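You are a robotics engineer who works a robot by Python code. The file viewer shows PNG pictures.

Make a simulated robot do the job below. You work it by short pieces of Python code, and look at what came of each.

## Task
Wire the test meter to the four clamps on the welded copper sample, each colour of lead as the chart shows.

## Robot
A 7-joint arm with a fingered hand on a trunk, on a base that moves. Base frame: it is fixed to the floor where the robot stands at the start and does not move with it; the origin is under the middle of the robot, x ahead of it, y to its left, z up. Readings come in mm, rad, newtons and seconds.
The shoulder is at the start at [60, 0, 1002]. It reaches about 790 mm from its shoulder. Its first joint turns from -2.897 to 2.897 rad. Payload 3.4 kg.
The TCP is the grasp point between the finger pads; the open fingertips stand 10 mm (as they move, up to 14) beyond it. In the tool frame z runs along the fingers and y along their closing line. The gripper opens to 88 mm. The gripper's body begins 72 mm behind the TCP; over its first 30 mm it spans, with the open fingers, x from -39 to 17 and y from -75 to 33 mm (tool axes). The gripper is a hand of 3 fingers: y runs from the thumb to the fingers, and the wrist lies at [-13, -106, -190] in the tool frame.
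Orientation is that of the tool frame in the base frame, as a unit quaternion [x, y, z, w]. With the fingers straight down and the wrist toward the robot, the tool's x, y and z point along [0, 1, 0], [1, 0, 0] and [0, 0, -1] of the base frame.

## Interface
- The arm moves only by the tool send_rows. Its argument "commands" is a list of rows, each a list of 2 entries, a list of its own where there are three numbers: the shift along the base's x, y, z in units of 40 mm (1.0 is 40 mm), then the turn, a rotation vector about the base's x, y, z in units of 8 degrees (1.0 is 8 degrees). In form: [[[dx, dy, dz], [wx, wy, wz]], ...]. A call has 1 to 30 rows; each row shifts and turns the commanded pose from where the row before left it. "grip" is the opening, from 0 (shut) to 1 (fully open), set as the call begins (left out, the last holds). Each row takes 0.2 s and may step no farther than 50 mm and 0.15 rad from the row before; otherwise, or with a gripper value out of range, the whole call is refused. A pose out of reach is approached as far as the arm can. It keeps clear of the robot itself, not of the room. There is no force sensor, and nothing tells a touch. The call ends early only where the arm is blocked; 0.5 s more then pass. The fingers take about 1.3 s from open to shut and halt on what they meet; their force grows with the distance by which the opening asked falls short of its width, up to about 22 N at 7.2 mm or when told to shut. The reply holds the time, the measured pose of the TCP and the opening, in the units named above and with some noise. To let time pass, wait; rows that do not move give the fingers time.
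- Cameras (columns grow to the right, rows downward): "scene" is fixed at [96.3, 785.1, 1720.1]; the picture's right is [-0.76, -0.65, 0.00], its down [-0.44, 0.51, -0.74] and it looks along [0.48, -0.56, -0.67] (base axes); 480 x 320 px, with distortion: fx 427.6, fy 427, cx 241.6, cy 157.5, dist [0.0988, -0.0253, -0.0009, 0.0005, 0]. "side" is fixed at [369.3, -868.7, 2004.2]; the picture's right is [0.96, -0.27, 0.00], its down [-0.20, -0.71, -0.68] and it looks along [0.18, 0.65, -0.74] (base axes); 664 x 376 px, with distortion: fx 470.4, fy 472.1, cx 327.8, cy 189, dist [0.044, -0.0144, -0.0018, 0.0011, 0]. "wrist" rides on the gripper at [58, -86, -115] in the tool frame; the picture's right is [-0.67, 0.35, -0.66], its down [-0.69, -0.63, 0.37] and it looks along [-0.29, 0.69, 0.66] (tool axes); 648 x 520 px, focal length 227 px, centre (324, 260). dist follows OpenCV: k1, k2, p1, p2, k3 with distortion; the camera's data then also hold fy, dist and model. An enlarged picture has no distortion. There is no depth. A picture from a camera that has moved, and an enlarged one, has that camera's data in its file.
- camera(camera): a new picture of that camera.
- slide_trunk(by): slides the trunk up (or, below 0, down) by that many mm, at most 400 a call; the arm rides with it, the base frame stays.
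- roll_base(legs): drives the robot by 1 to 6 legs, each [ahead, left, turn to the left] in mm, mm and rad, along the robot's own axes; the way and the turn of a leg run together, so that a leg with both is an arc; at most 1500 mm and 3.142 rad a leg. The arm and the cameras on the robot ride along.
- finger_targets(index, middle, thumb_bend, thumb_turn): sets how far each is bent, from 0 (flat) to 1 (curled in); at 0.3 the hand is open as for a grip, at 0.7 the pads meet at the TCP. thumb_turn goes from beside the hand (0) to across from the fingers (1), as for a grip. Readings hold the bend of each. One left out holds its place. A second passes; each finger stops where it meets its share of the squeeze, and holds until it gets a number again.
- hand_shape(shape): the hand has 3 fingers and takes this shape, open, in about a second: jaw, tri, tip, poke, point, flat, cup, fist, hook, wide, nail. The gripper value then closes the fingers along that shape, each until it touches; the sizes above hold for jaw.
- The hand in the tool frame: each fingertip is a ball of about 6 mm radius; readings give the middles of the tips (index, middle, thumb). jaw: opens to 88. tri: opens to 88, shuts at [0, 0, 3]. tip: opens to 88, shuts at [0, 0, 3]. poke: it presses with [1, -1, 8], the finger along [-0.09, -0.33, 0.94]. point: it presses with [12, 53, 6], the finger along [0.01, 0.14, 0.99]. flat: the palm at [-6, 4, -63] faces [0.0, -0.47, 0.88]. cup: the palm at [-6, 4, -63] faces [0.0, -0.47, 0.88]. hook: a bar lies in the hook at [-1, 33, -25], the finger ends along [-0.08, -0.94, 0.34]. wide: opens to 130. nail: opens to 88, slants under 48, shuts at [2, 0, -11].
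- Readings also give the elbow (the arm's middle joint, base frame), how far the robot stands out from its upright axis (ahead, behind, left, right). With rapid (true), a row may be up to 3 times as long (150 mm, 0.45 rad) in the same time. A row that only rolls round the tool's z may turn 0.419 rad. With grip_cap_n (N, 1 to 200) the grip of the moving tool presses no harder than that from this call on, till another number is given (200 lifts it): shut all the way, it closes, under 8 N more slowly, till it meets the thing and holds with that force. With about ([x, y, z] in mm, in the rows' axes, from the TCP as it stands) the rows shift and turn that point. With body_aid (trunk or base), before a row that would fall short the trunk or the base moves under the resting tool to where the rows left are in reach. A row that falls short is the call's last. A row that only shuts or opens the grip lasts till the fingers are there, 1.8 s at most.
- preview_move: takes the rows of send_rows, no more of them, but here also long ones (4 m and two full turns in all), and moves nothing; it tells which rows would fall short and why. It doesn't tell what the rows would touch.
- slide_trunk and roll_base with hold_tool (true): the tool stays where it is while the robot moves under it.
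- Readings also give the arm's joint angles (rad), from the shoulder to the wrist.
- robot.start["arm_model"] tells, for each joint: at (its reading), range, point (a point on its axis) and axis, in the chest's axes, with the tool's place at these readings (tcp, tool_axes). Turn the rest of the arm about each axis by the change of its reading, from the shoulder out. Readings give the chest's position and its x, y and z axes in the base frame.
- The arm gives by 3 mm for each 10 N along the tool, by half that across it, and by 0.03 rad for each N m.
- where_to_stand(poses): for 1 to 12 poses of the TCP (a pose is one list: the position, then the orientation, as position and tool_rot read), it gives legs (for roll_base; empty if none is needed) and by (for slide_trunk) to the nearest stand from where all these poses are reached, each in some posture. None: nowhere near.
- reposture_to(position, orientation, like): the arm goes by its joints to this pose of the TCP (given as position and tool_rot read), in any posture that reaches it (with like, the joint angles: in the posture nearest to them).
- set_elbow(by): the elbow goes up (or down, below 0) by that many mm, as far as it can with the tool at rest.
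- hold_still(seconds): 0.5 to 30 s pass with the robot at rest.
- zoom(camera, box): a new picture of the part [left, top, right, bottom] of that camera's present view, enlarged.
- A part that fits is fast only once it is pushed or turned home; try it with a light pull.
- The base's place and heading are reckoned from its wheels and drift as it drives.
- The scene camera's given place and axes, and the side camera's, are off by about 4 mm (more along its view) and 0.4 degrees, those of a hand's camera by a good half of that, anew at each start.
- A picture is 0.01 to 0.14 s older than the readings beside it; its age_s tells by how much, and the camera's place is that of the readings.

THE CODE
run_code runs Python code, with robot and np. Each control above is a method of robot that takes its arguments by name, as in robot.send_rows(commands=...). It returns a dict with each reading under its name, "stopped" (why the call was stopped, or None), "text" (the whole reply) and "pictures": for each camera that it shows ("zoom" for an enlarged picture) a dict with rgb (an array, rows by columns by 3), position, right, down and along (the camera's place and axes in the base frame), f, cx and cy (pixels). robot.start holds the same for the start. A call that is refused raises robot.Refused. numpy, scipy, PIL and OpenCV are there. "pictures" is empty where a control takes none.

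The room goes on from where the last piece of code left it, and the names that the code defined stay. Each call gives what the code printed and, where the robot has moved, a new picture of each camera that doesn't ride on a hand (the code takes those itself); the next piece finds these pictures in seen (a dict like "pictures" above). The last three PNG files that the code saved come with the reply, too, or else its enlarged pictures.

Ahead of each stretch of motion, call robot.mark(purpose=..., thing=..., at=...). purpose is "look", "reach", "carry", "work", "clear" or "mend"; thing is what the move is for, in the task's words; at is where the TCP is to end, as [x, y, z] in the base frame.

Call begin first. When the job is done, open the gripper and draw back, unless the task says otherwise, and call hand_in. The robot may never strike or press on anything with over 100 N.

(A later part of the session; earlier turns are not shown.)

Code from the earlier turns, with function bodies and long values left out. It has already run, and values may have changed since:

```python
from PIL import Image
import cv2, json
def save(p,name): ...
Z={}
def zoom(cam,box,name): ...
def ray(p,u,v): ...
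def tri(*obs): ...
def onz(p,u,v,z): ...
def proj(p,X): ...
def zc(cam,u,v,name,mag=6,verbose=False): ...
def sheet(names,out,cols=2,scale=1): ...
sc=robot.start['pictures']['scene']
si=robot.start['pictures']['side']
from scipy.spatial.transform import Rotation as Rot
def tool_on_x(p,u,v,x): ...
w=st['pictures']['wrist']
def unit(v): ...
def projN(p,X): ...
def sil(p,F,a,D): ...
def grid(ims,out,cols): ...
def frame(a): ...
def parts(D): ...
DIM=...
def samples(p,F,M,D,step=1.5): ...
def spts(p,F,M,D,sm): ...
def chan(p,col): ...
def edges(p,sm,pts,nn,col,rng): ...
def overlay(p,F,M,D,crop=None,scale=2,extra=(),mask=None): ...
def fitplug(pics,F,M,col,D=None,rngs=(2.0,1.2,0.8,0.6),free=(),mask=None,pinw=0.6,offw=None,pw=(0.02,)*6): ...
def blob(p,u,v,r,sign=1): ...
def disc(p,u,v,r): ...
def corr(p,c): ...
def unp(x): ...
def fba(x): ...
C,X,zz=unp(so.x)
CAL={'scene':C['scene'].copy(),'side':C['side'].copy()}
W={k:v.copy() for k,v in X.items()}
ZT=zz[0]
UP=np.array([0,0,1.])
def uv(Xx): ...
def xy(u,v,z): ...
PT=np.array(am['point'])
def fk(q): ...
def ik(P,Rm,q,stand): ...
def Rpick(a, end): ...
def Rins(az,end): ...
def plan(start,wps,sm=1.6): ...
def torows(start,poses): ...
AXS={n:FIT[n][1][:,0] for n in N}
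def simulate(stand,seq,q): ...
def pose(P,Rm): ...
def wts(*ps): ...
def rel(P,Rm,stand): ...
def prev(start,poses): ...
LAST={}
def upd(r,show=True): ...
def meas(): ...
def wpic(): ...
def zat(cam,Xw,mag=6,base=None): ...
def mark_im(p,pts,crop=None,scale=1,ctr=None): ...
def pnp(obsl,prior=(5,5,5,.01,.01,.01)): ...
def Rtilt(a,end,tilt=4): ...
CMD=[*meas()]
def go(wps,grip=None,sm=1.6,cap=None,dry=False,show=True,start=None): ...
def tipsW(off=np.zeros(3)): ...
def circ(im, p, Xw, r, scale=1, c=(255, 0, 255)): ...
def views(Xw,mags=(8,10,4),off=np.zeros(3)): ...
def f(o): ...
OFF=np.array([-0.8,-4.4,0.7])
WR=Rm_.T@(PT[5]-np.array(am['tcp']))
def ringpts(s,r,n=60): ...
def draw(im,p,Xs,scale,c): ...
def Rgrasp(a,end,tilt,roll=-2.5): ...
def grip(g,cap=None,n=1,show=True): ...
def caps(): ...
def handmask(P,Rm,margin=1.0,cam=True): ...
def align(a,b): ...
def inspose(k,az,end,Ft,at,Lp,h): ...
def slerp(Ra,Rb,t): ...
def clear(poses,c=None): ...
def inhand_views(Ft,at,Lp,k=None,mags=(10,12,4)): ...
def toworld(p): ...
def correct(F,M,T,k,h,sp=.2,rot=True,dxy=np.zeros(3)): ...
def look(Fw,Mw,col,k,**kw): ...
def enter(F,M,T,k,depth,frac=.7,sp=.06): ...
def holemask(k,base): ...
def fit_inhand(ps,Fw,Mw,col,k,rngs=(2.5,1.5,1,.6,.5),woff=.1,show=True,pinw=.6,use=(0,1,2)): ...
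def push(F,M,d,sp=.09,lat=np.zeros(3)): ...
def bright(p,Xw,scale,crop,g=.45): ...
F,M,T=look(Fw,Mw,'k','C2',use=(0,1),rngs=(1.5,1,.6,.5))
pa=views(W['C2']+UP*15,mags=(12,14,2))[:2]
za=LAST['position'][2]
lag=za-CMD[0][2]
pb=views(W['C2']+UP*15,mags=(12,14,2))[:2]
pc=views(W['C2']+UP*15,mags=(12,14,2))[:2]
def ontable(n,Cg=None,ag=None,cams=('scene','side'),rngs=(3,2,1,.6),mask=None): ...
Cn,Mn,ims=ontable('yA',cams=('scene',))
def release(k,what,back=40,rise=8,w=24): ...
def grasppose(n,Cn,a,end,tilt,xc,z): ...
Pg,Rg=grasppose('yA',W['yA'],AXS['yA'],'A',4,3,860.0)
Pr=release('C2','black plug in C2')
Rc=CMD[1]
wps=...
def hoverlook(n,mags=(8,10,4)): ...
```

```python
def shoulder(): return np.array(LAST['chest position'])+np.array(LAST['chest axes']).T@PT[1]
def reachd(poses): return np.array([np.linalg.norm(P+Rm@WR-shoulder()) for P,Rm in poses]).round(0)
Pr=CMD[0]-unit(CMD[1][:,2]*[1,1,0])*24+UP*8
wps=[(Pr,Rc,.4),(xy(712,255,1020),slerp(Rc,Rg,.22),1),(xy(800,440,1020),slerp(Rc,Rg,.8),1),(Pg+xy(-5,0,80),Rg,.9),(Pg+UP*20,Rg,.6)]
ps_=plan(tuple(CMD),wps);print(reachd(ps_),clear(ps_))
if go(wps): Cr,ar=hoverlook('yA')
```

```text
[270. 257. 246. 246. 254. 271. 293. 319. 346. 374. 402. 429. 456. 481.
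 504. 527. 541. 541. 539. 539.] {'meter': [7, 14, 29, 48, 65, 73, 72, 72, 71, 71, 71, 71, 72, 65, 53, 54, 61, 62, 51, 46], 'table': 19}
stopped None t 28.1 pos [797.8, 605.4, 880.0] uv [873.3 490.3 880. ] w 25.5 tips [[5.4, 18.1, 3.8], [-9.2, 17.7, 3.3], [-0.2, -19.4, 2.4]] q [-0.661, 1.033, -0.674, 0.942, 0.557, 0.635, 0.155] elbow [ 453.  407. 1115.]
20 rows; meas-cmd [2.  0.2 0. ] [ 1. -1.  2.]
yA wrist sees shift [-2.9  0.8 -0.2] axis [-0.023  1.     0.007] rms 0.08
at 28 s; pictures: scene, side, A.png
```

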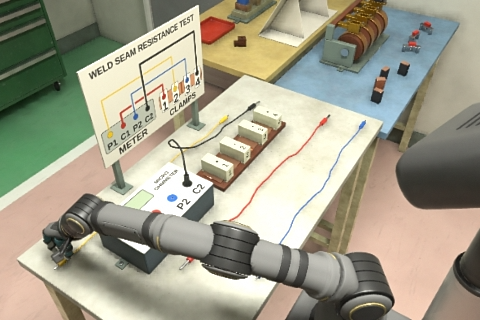

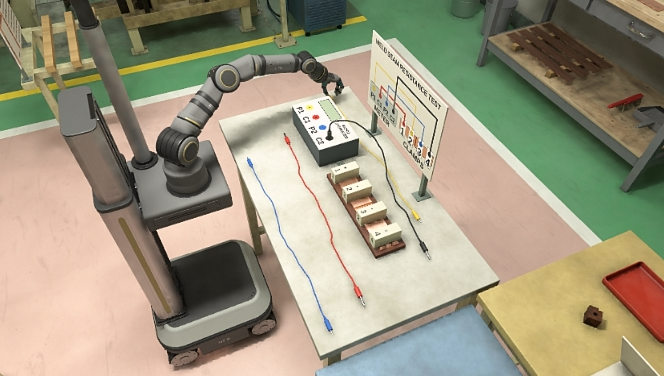

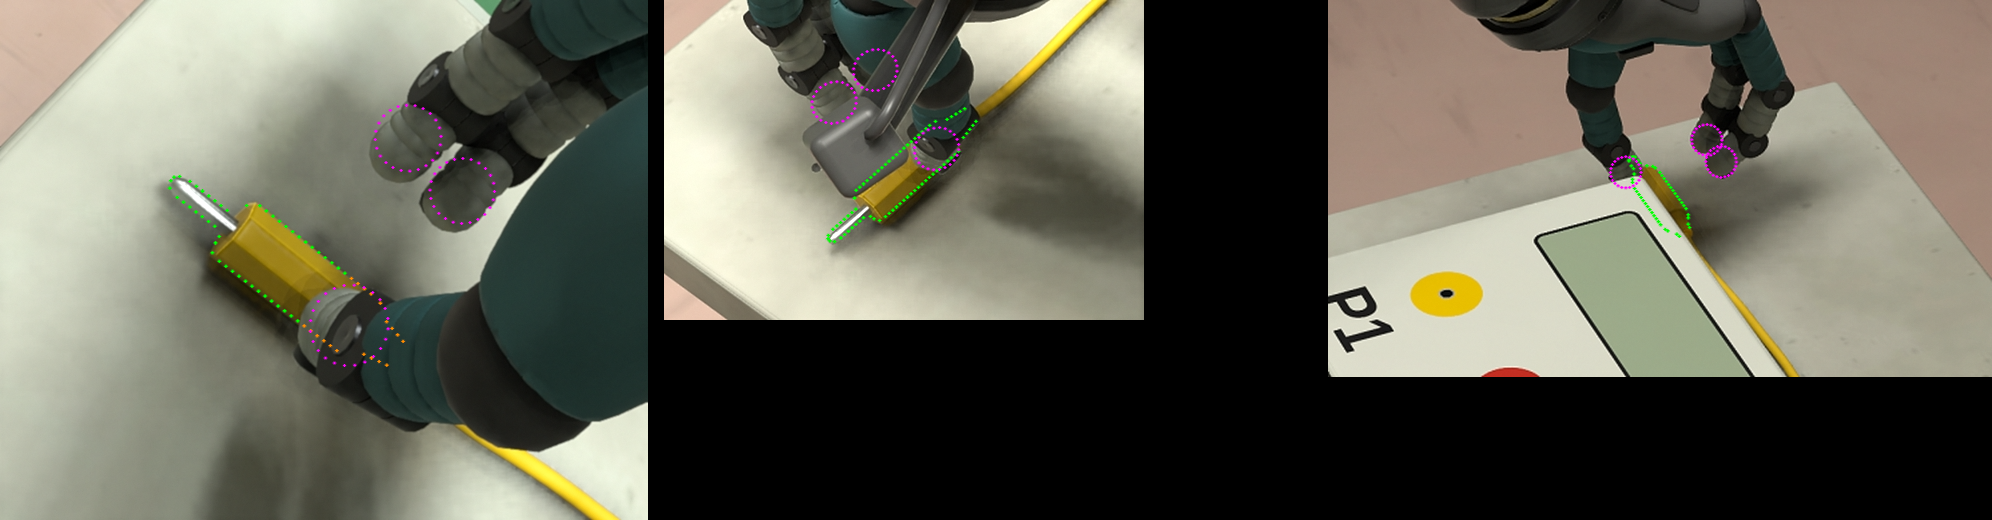

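```python
P_,R_=meas();wp=wpic();print(R_.T@(wp['position']-P_),R_.T@wp['right'],R_.T@wp['down'],R_.T@wp['along'])
B=np.array([[-0.668,0.349,-0.657],[-0.687,-0.629,0.364],[-0.2857,0.6945,0.6605]]).T;u_,_,vt=np.linalg.svd(B);MB=u_@vt;MP=np.array([57.7,-84.0,-113.1])
def remount(p):
    P,Rm=meas();q=dict(p);q['position']=P+Rm@MP;q['right'],q['down'],q['along']=(Rm@MB).T;return q
_zat=zat
def zat(cam,Xw,mag=6,base=None):
    if cam!='wrist': return _zat(cam,Xw,mag)
    return remount(_zat(cam,Xw,mag,remount(base or wpic())))
Cr,ar=hoverlook('yA')
```

```text
[  58.12712943  -87.42346801 -112.68755062] [-0.67028747  0.34978098 -0.65447694] [-0.68480252 -0.63142417  0.36383687] [-0.28607009  0.69208831  0.66276484]
yA wrist sees shift [ 1.5  0.  -0.2] axis [-0.021  1.     0.006] rms 0.08
at 28 s; pictures: A.png
```

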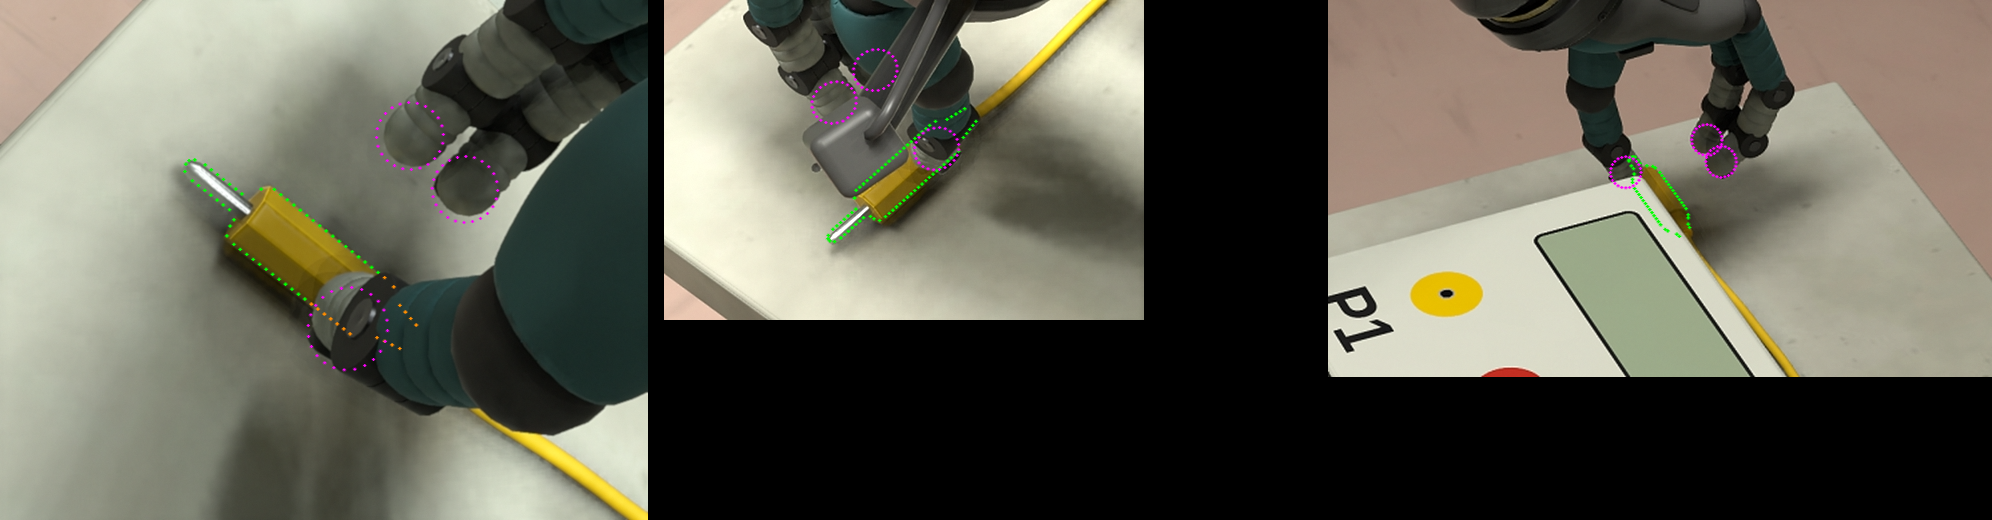

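```python
def pick(n,Cr,ar,end,tilt,xc,z,ymid=-1.0):
    P,Rm=meas(); err=(P-CMD[0])*[1,1,0]
    Rg=Rgrasp(ar,end,tilt); Pg=Cr-Rg@np.array([xc,ymid,3])-err*.6; Pg[2]=z
    go([(Pg+UP*10,Rg,.3),(Pg,Rg,.13)],sm=1)
    print('tip heights',(tipsW(OFF)[:,2]-ZT).round(1))
def heldfit(n,Cr,ar,mag=4):
    D=DIM['thick' if n[0] in 'rk' else 'thin'];P,Rm=meas();mk=handmask(P,Rm); p=zat('wrist',P+Rm@np.array([0,0,3]),mag)
    M=np.array(frame(ar)).T;t=np.array(LAST['fingertips']);yc=((t[0,1]+t[1,1])/2+t[2,1])/2
    Ct=Rm.T@(Cr-P);Ct[1]=yc;F=P+Rm@Ct+M[:,0]*15
    F2,M2,_,rms,pq,_=fitplug([p],F,M,n[0],rngs=(3,2,1,.6),pw=(.1,.1,.5,.1,.05,.3),mask=mk,pinw=.5)
    Ft,Mt=Rm.T@(F2-P),Rm.T@M2;print('in hand',Ft.round(1),Mt[:,0].round(3),'rms %.2f'%rms)
    im=overlay(pq[0],F2,M2,D,scale=1,mask=mk)
    for t in tipsW(): circ(im,p,t,6,1)
    grid([im,zat('side',P+OFF,12)['rgb'],zat('scene',P+OFF,10)['rgb']],'A.png',3);return Ft,Mt
Cr=(Cr+W['yA']-OFF)/2; ar=unit(ar+AXS['yA'])
pick('yA',Cr,ar,'A',4,3,859.6)
grip(0.0)
Ft,Mt=heldfit('yA',Cr,ar)
```

```text
stopped None t 29.4 pos [796.8, 605.7, 860.0] uv [872.3 490.7 860. ] w 25.4 tips [[5.4, 18.1, 3.8], [-9.2, 17.7, 3.3], [0.2, -18.2, 1.6]] q [-0.658, 1.052, -0.648, 0.969, 0.564, 0.585, 0.136] elbow [ 458.  412. 1108.]
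4 rows; meas-cmd [1.5 0.5 0.4] [ 1. -1.  2.]
tip heights [6.  5.4 6.2]
stopped None t 30.9 pos [796.6, 605.2, 860.5] uv [872.1 490.2 860.5] w 4.5 tips [[10.2, 6.5, 3.4], [-10.1, 8.5, 3.3], [0.3, -12.2, 3.3]] q [-0.656, 1.054, -0.648, 0.963, 0.564, 0.586, 0.136] elbow [ 458.  410. 1104.]
in hand [18.7 -2.9  4.9] [ 0.992 -0.113  0.059] rms 0.07
at 31 s; pictures: scene, side, A.png
```

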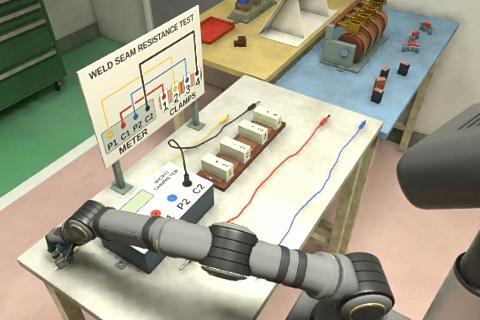

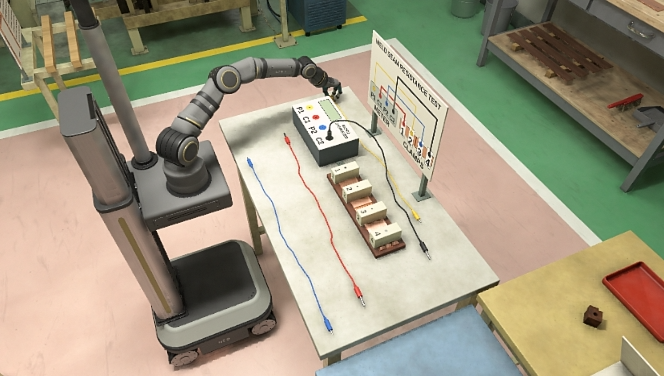

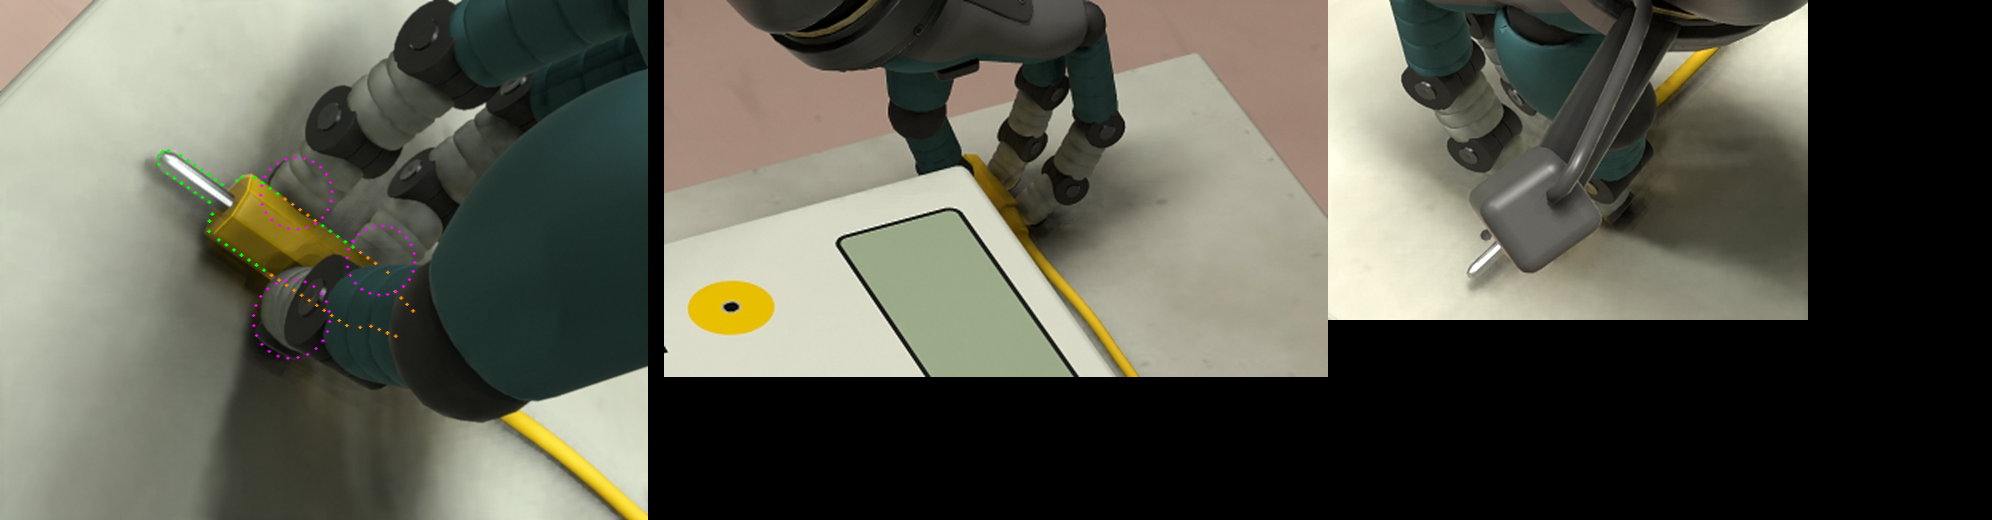

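```python
Pi,Ri=inspose('P1',-32,'A',Ft,Mt[:,0],13.5,10)
robot.mark(purpose='carry',thing="yellow lead's plug to socket P1",at=list(map(float,Pi-UP*23.5)))
Pg,Rg=CMD
wps=[(Pg+UP*18,Rg,.3),(Pg+xy(-8,0,100),slerp(Rg,Ri,.05),.8),(xy(800,440,1025),slerp(Rg,Ri,.55),1),(Pi+UP*35,Ri,1),(Pi,Ri,.35)]
ps_=plan(tuple(CMD),wps);print(reachd(ps_),clear(ps_),clear([(Pi-UP*23.5,Ri)]))
def fromhand(Ft,Mt):
    P,Rm=meas(); return P+OFF+Rm@Ft,Rm@Mt
if go(wps):
    F,M,T=look(*fromhand(Ft,Mt),'y','P1',rngs=(3,2,1.5,1,.6,.5))
```

```text
[536. 537. 538. 539. 536. 523. 508. 491. 474. 456. 438. 416. 392. 367.
 343. 319. 297. 284. 281. 281. 282.] {'table': [1, 14, 38, 71, 96, 108, 117, 127, 136, 146, 154, 158, 144, 128, 113, 99, 87, 74, 60, 48, 44]} {'meter': [3], 'table': 20}
stopped None t 36.1 pos [673.7, 477.3, 978.2] uv [732.8 380.4 978.2] w 0.0 tips [[4.8, 2.5, 3.6], [-7.0, 1.0, 1.9], [0.3, 1.4, 0.5]] q [-1.723, 1.342, -1.475, 2.368, 0.194, -0.749, -0.239] elbow [ 248.  535. 1058.]
21 rows; meas-cmd [1.4 0.2 0.3] [-1. -3.  2.]
tip-hole uv [ 3.2   1.99 11.04] face [ 2.28  1.88 24.51] lean deg u,v [3.9 0.5] rms 0.01 off [ 0.4 -0.1] in tool [18.3 -0.8  4.6] [ 0.991 -0.071  0.11 ]
at 36 s; pictures: scene, side, A.png
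```

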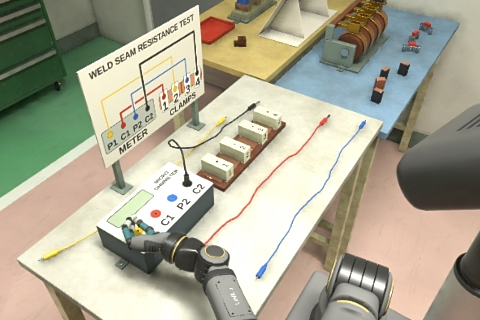

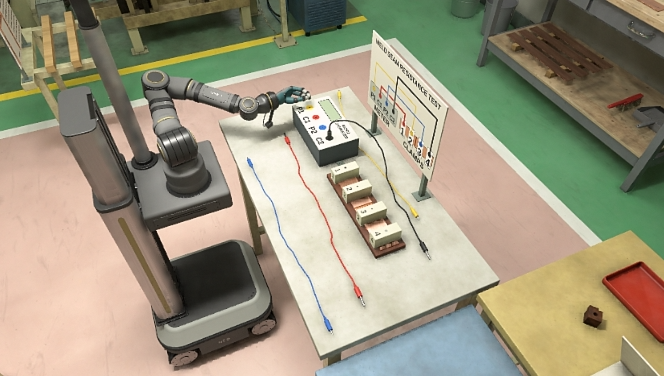

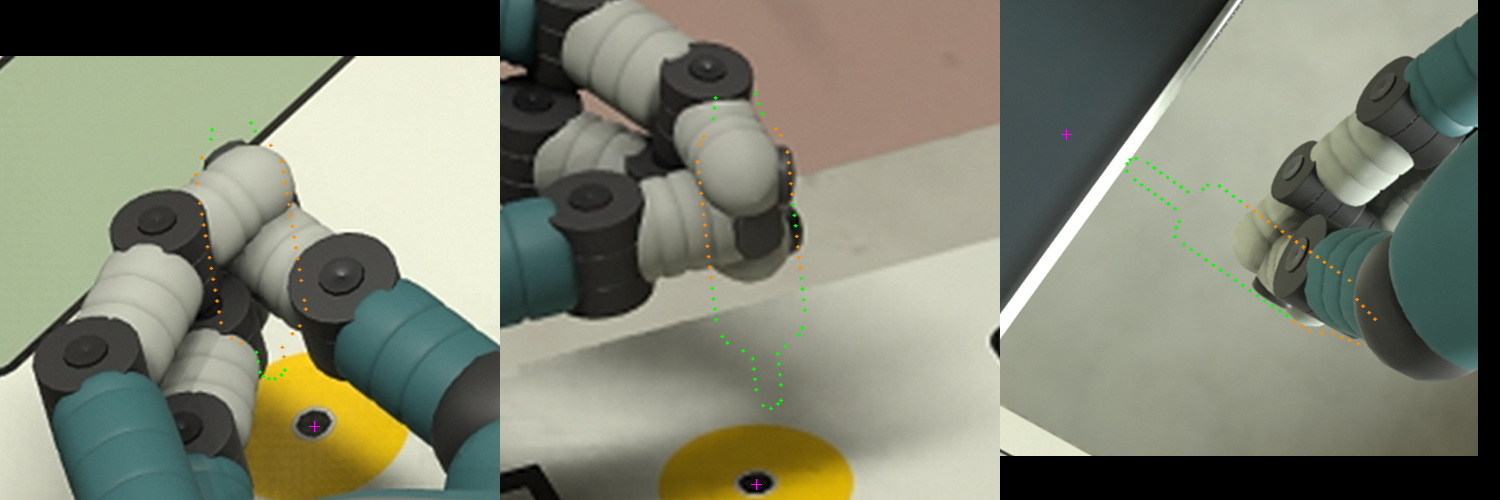

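```python
p1=corr(zc('scene',58,250,'t1',6),CAL['scene']);p2=corr(zc('side',341,95,'t2',10),CAL['side'])
grid([cv2.resize(p1['rgb'],None,fx=1.5,fy=1.5),cv2.resize(p2['rgb'],None,fx=1.5,fy=1.5)],'A.png',2)
```

```text
at 36 s; pictures: A.png
```

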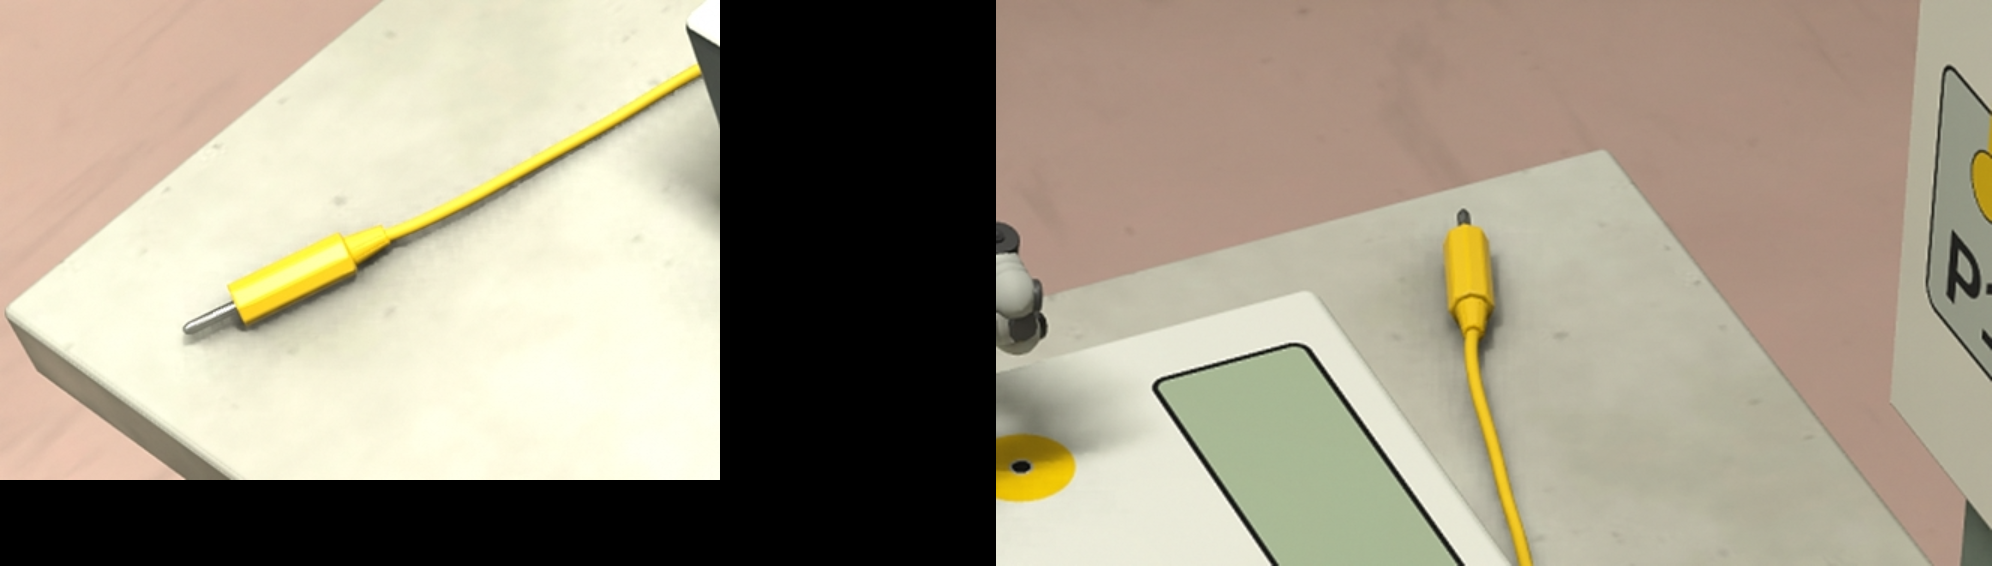

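```python
def guess(n,p,tip,boot):
    z=ZT+(6.5 if n[0] in 'rk' else 5.5);T=onz(p,*tip,z);Bq=onz(p,*boot,z);a=unit(T-Bq);return Bq+a*24.5,a
Cg,ag=guess('yA',p1,(186/1.5,330/1.5),(388/1.5,235/1.5))
Cn,Mn,ims=ontable('yA',Cg,ag);grid(ims,'A.png',2)
W['yA']=Cn;AXS['yA']=unit(Mn[:,0]*[1,1,0])
for tilt in(4,0):
    Pg,Rg=grasppose('yA',Cn,AXS['yA'],'A',tilt,3,860);print(uv(Pg),reachd([(Pg,Rg),(Pg+UP*25,Rg),(Pg+UP*80,Rg)]))
print(uv(onz(p1,8/1.5,312/1.5,852)),uv(shoulder()),LAST['bend'])
```

```text
yA centre [908.8 495.6 857.3] moved [39.9  6.3 -0.4] axis [0.362 0.932 0.005] e1 [-0.06  0.02  1.  ] rms 0.11
[909.86561245 496.56204958 860.        ] [590. 592. 601.]
[909.9398084  496.75294249 860.        ] [599. 601. 610.]
[967.33080608 542.39983053 852.        ] [ 253.80368676  282.55061006 1001.03057   ] [0.71, 0.72, 0.73, 1.0]
at 36 s; pictures: A.png
```

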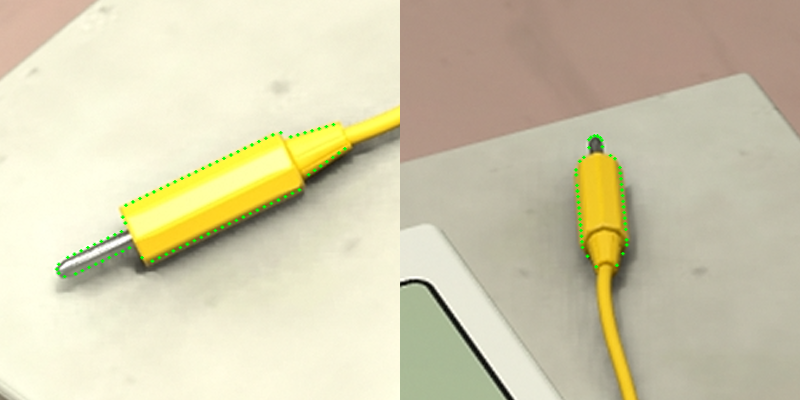

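```python
w0c=corr(w,C['w0'])
for z in(120,200,280): print('base front',z,onz(w0c,3,353,z).round(0),onz(w0c,90,396,z).round(0),onz(w0c,108,414,z).round(0),onz(w0c,100,440,z).round(0))
zc('scene',420,170,'hd',3);zc('side',150,60,'hd2',2.5)
Image.fromarray(np.hstack([cv2.resize(si['rgb'][:125,:160],None,fx=3,fy=3,interpolation=cv2.INTER_CUBIC)[:320],Z['hd']['rgb'],Z['hd2']['rgb'][:320]])).save('A.png')
```

```text
base front 120 [243. 150. 120.] [ 249. -110.  120.] [ 231. -191.  120.] [ 172. -228.  120.]
base front 200 [245. 132. 200.] [ 251. -110.  200.] [ 235. -186.  200.] [ 179. -220.  200.]
base front 280 [247. 114. 280.] [ 253. -109.  280.] [ 238. -180.  280.] [ 186. -211.  280.]
at 36 s; pictures: A.png
```

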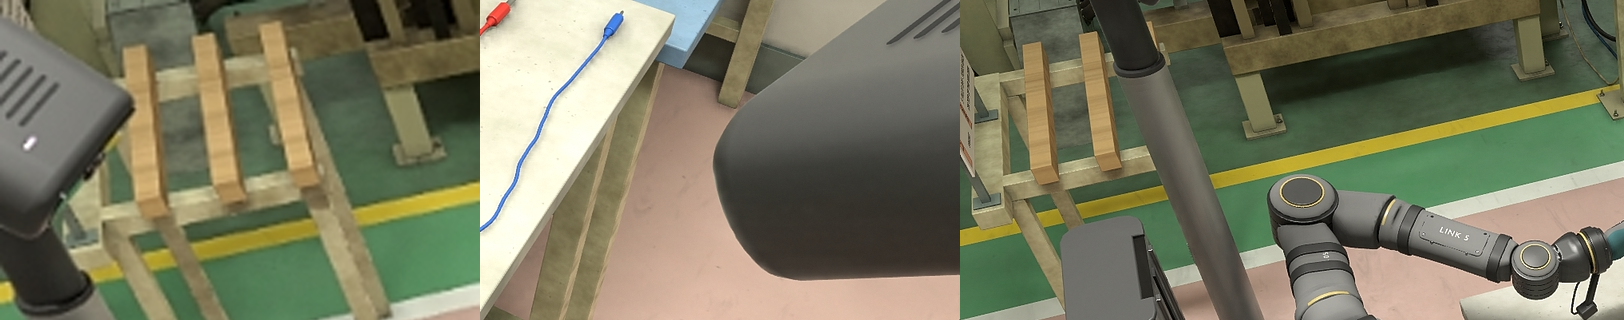

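```python
scc=corr(sc,CAL['scene']);sic=corr(si,CAL['side'])
Rb=Rot.from_euler('z',0.136).as_matrix();tb=np.array([156.6,302.7,0])+OFF
q=dict(scc);q['position']=Rb.T@(scc['position']-tb);q['right'],q['down'],q['along']=[Rb.T@scc[k] for k in('right','down','along')]
for a in[(397,165),(400,152),(412,195)]:
    for b in[(44,34),(43,42),(22,72)]:
        Xh,e=tri((q,*a),(sic,*b));print(a,b,Xh.round(0),e)
cam=uv(scc['position'])
for k in('P1','C1','P2','yA','bA','rA'):
    t=uv(W[k]);print(k,[ (cam+(t-cam)*(z-cam[2])/(t[2]-cam[2]))[:2].round(0).tolist() for z in(1600,1500,1400,1250)])
```

```text
(397, 165) (44, 34) [  39.  194. 1469.] [0.81, 0.81]
(397, 165) (43, 42) [  37.  181. 1459.] [4.01, 4.01]
(397, 165) (22, 72) [  17.  129. 1426.] [30.83, 30.83]
(400, 152) (44, 34) [  42.  184. 1475.] [0.3, 0.3]
(400, 152) (43, 42) [  40.  170. 1465.] [3.45, 3.45]
(400, 152) (22, 72) [  21.  117. 1433.] [29.87, 29.87]
(412, 195) (44, 34) [  25.  214. 1460.] [6.19, 6.19]
(412, 195) (43, 42) [  23.  201. 1449.] [3.23, 3.23]
(412, 195) (22, 72) [   0.  151. 1413.] [23.17, 23.17]
P1 [[283.0, 706.0], [351.0, 656.0], [418.0, 606.0], [520.0, 531.0]]
C1 [[283.0, 697.0], [351.0, 639.0], [418.0, 582.0], [520.0, 495.0]]
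P2 [[283.0, 688.0], [351.0, 623.0], [418.0, 557.0], [520.0, 459.0]]
yA [[300.0, 729.0], [382.0, 697.0], [464.0, 666.0], [587.0, 619.0]]
bA [[238.0, 697.0], [268.0, 639.0], [299.0, 582.0], [345.0, 495.0]]
rA [[260.0, 705.0], [309.0, 653.0], [358.0, 601.0], [431.0, 524.0]]
at 36 s; pictures: none, as the robot has not moved
```

```python
robot.mark(purpose='mend',thing="stand from which the slipped yellow plug and the other meter plugs are in reach",at=list(map(float,meas()[0])))
r=upd(robot.roll_base(legs=[[-4,220,0]],hold_tool=True)); print(r['robot x, y, heading'],uv(shoulder()))
CMD[0],CMD[1]=meas()
P_,R_=meas();ps=views(P_+OFF,mags=(10,12,4),off=OFF)
ims=[]
for p in ps[:2]:
    im=cv2.resize(p['rgb'],None,fx=1.5,fy=1.5,interpolation=cv2.INTER_CUBIC)
    for t in tipsW(OFF): circ(im,p,t,6,1.5)
    ims.append(im)
grid(ims,'A.png',2)
```

```text
stopped None t 41.1 pos [673.1, 476.0, 977.3] uv [732.  379.2 977.3] w 0.0 tips [[4.8, 2.5, 3.6], [-7.0, 1.0, 1.9], [0.3, 1.4, 0.5]] q [-0.911, 1.311, -1.461, 2.344, -0.072, -1.501, -0.134] elbow [ 434.  677. 1062.]
[120.4, 520.9, 0.14] [ 250.48802963  499.9593654  1000.91226   ]
at 41 s; pictures: scene, side, A.png
```

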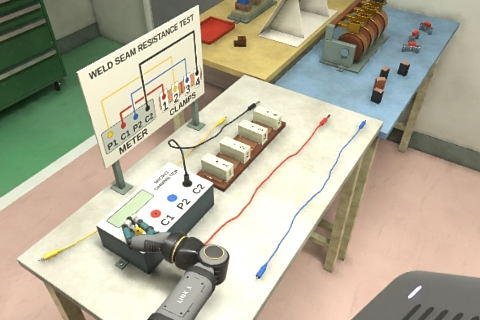

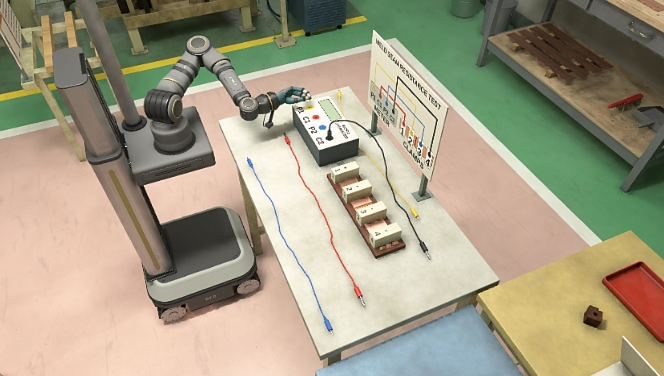

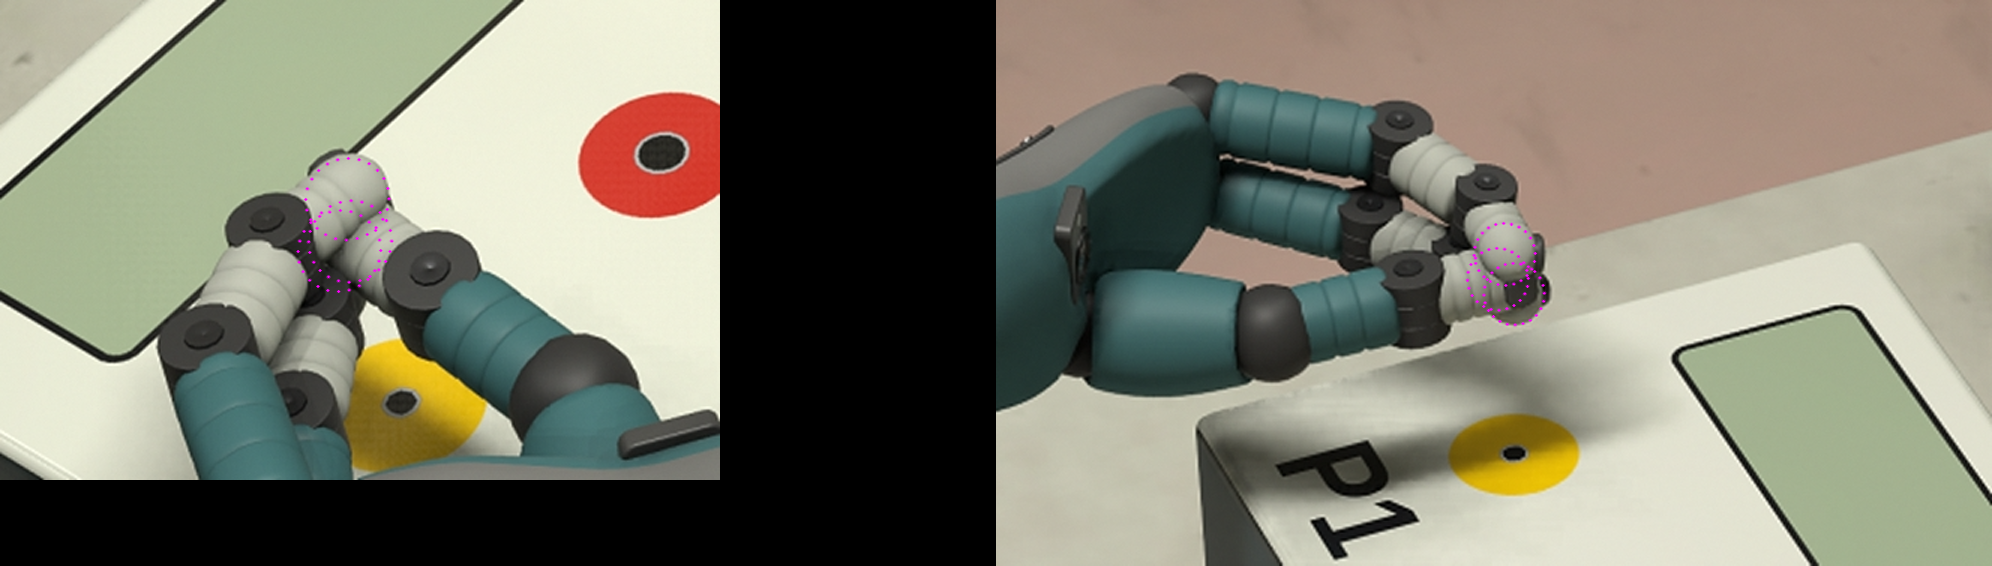

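```python
Cn,Mn,ims=ontable('bA');W['bA']=Cn;AXS['bA']=unit(Mn[:,0]*[1,1,0])
Rg=Rgrasp(AXS['bA'],'A',0,0);Pg=W['bA']-OFF-Rg@np.array([7,0,0]);Pg[2]=856
robot.mark(purpose='reach',thing="blue lead's plug for the meter",at=list(map(float,Pg)))
r=upd(robot.hand_shape(shape='nail'));print(r['bend'])
Rc=CMD[1]
wps=[(xy(705,345,1020),slerp(Rc,Rg,.2),1),(xy(570,255,1000),slerp(Rc,Rg,.7),1),(Pg+xy(8,0,70),Rg,.9),(Pg+UP*25,Rg,.6)]
ps_=plan(tuple(CMD),wps);print(reachd(ps_),clear(ps_));go(wps,dry=True)
```

```text
bA centre [464.9 268.1 857.4] moved [ 0.2 -0.1 -0.2] axis [-0.013  1.     0.003] e1 [ 0.11 -0.    0.99] rms 0.08
stopped None t 42.0 pos [673.1, 476.0, 977.4] uv [732.  379.2 977.4] w 76.5 tips [[0.7, 46.8, 3.1], [-6.9, -4.1, -37.5], [-0.8, -45.4, 3.4]] q [-0.911, 1.311, -1.461, 2.344, -0.072, -1.501, -0.134] elbow [ 430.  681. 1066.]
[0.33, 0.92, 0.34, 0.99]
[285. 281. 281. 281. 278. 279. 284. 291. 302. 311. 309. 305. 301. 298.
 291. 283. 281.] {'table': 20}
17 rows; every row is in reach
fingertips at the last pose, as now bent (base frame): [[474.0, 333.0, 879.0], [423.0, 319.0, 919.0], [378.0, 319.0, 880.0]]
at 42 s; pictures: scene, side, 234_zoom.png, 235_zoom.png
```

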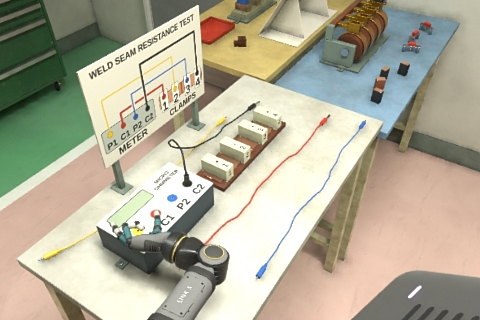

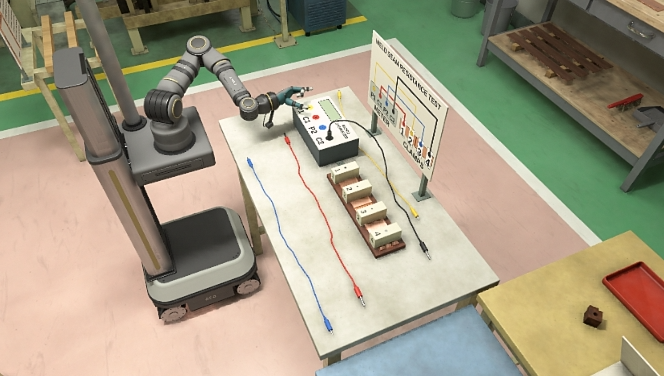

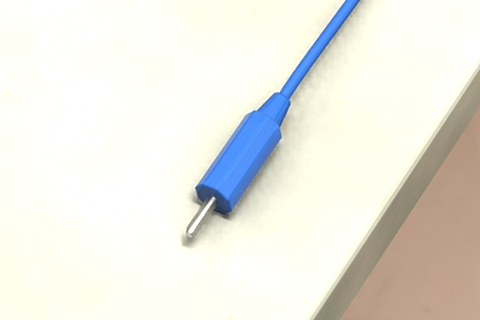

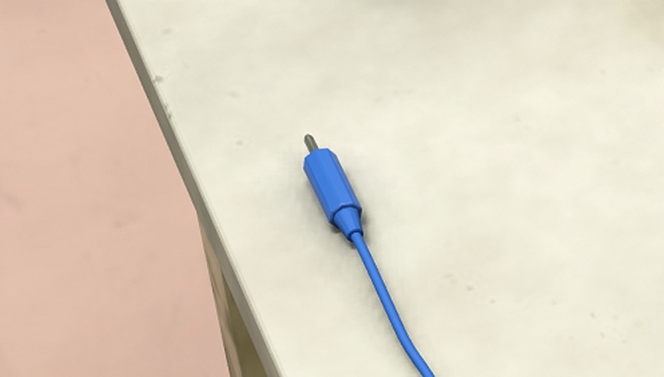

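```python
go(wps,grip=22/88); print(LAST['bend'])
P_,R_=meas();ps=views(P_+OFF,mags=(10,12,4),off=OFF)
ims=[]
for i,p in enumerate(ps):
    o=OFF*(i<2);im=overlay(p,W['bA']-OFF+o+AXS['bA']*15,np.array(frame(AXS['bA'])).T,DIM['thin'],scale=1.5 if i<2 else 1)
    for t in tipsW(o): circ(im,p,t,6,1.5 if i<2 else 1)
    ims.append(im)
grid(ims,'A.png',2)
```

```text
stopped None t 48.3 pos [427.1, 326.4, 882.5] uv [467.8 264.7 882.5] w 22.2 tips [[1.5, 16.7, -11.0], [-8.2, -3.6, -38.9], [1.3, -16.9, -12.3]] q [-0.346, 0.853, -1.717, 2.367, -1.604, -1.464, 1.028] elbow [ 444.  535. 1175.]
17 rows; meas-cmd [ 1.5 -0.4  1.5] [-3. -0.  1.]
[0.71, 0.93, 0.5, 1.0]
at 48 s; pictures: scene, side, A.png
```

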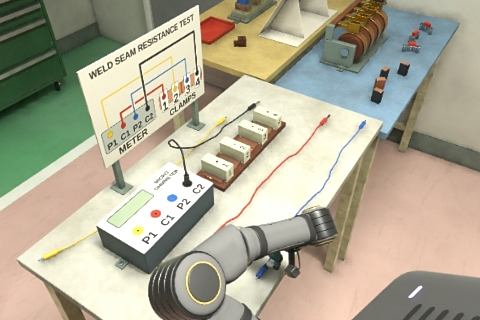

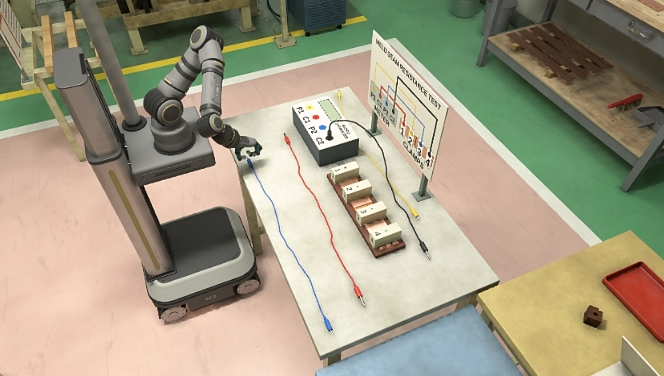

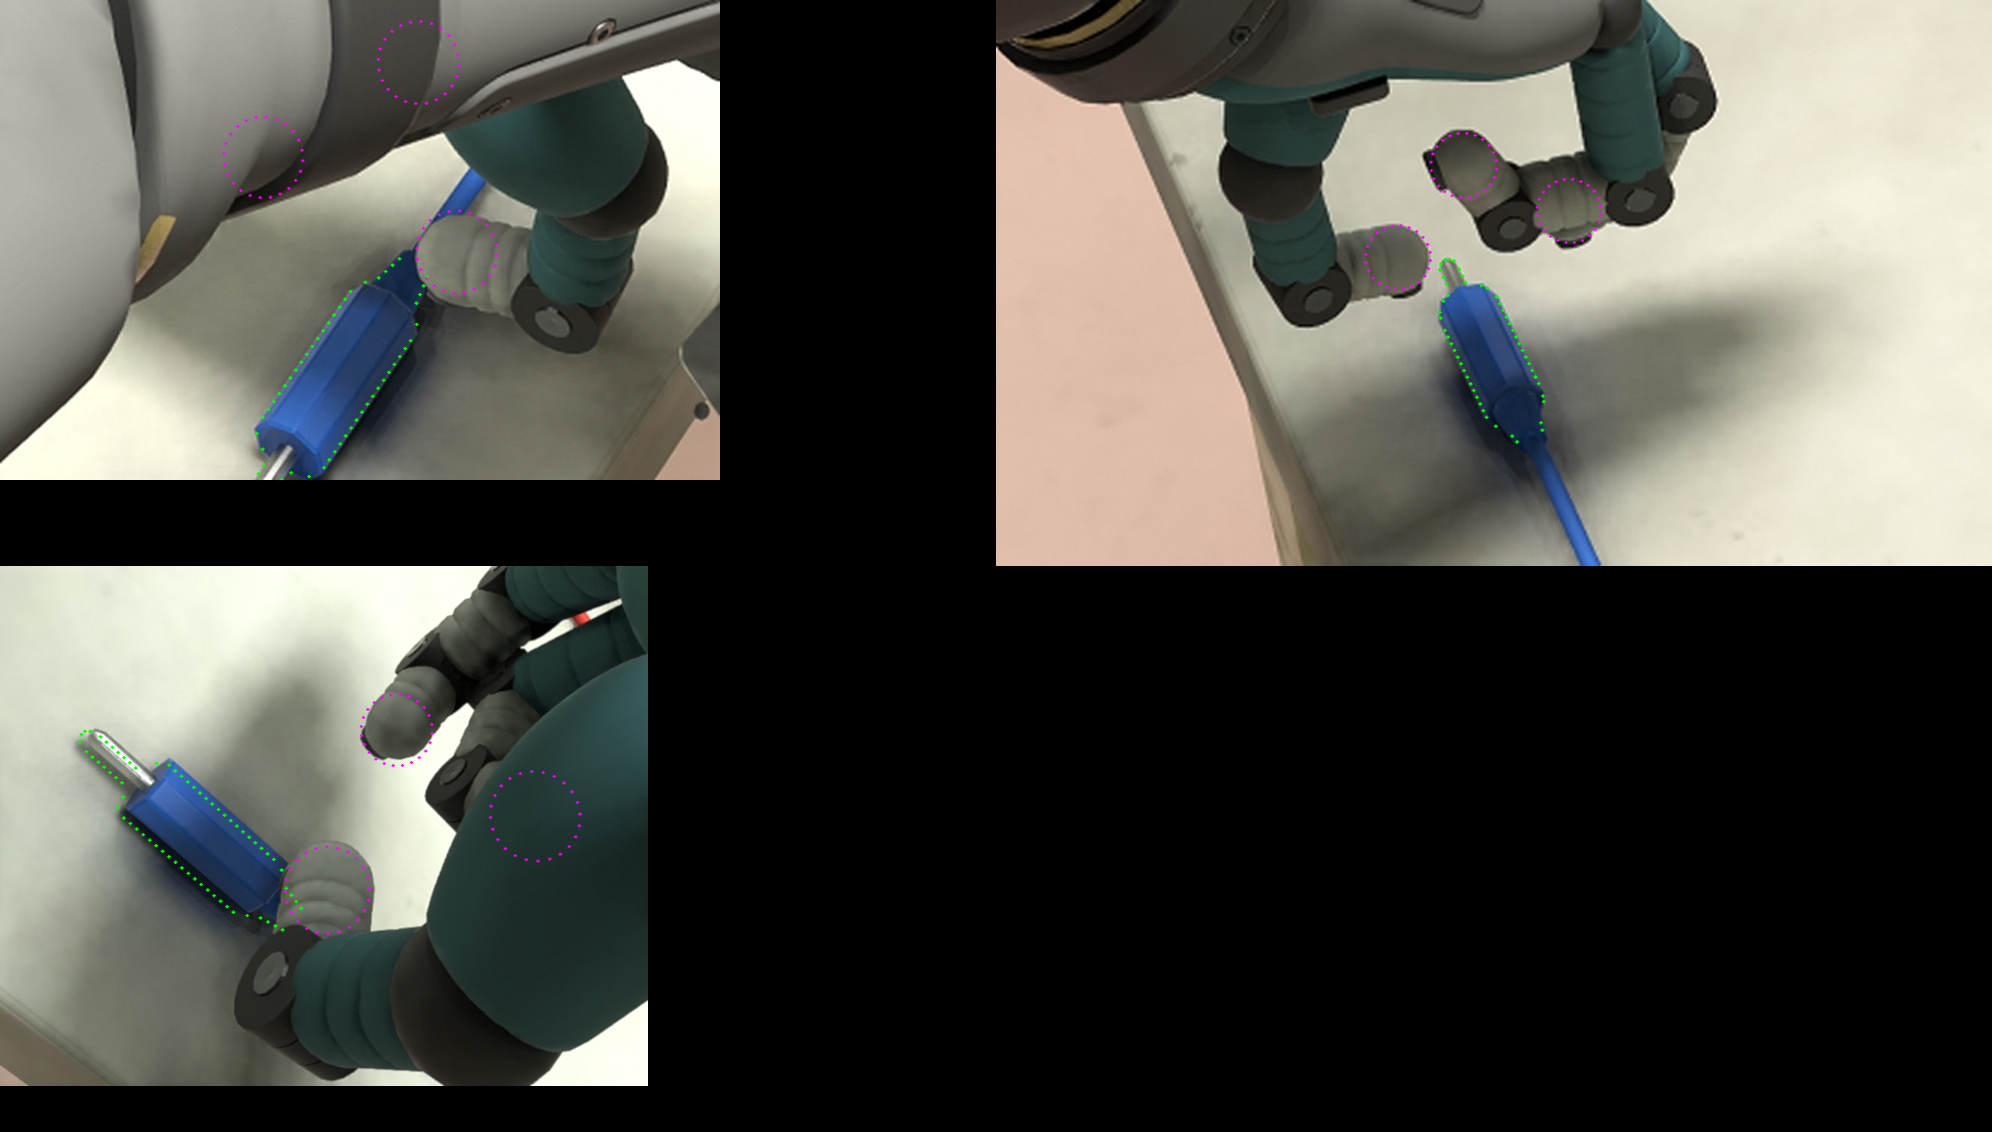

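```python
Cr=W['bA']-OFF+xy(.7,0,0);ar=AXS['bA']
P_,R_=meas();err=(P_-CMD[0])
Rg=Rgrasp(ar,'A',0,-1.5);Pg=Cr-Rg@np.array([6.4,0,-11])-err*.7;Pg[2]=846.0
go([(Pg+UP*10,Rg,.35),(Pg,Rg,.12)],sm=1);print('tip heights',(tipsW(OFF)[:,2]-ZT).round(1))
def tipviews(n,Xw=None,sc=1.5):
    P_,R_=meas();ps=views(W[n] if Xw is None else Xw,mags=(12,16,4),off=OFF);ims=[]
    for i,p in enumerate(ps):
        o=OFF*(i<2);s=sc if i<2 else 1
        im=overlay(p,W[n]-OFF+o+AXS[n]*15,np.array(frame(AXS[n])).T,DIM['thick' if n[0] in 'rk' else 'thin'],scale=s,crop=260)if False else cv2.resize(p['rgb'],None,fx=s,fy=s,interpolation=cv2.INTER_CUBIC)
        for t in tipsW(o)[[0,2]]: circ(im,p,t,6,s)
        ims.append(im[:,max(0,im.shape[1]//2-324):im.shape[1]//2+324])
    grid(ims,'A.png',3);return ps
ps=tipviews('bA')
```

```text
stopped None t 49.7 pos [426.7, 325.9, 844.8] uv [467.4 264.3 844.8] w 22.2 tips [[1.5, 16.7, -11.0], [-8.2, -3.6, -38.9], [1.3, -16.9, -12.3]] q [-0.251, 0.845, -1.559, 2.405, -1.504, -1.412, 0.916] elbow [ 448.  512. 1168.]
5 rows; meas-cmd [ 1.3 -2.  -1.2] [3. 7. 3.]
tip heights [ 4.7 32.2  5.3]
at 50 s; pictures: scene, side, A.png
```

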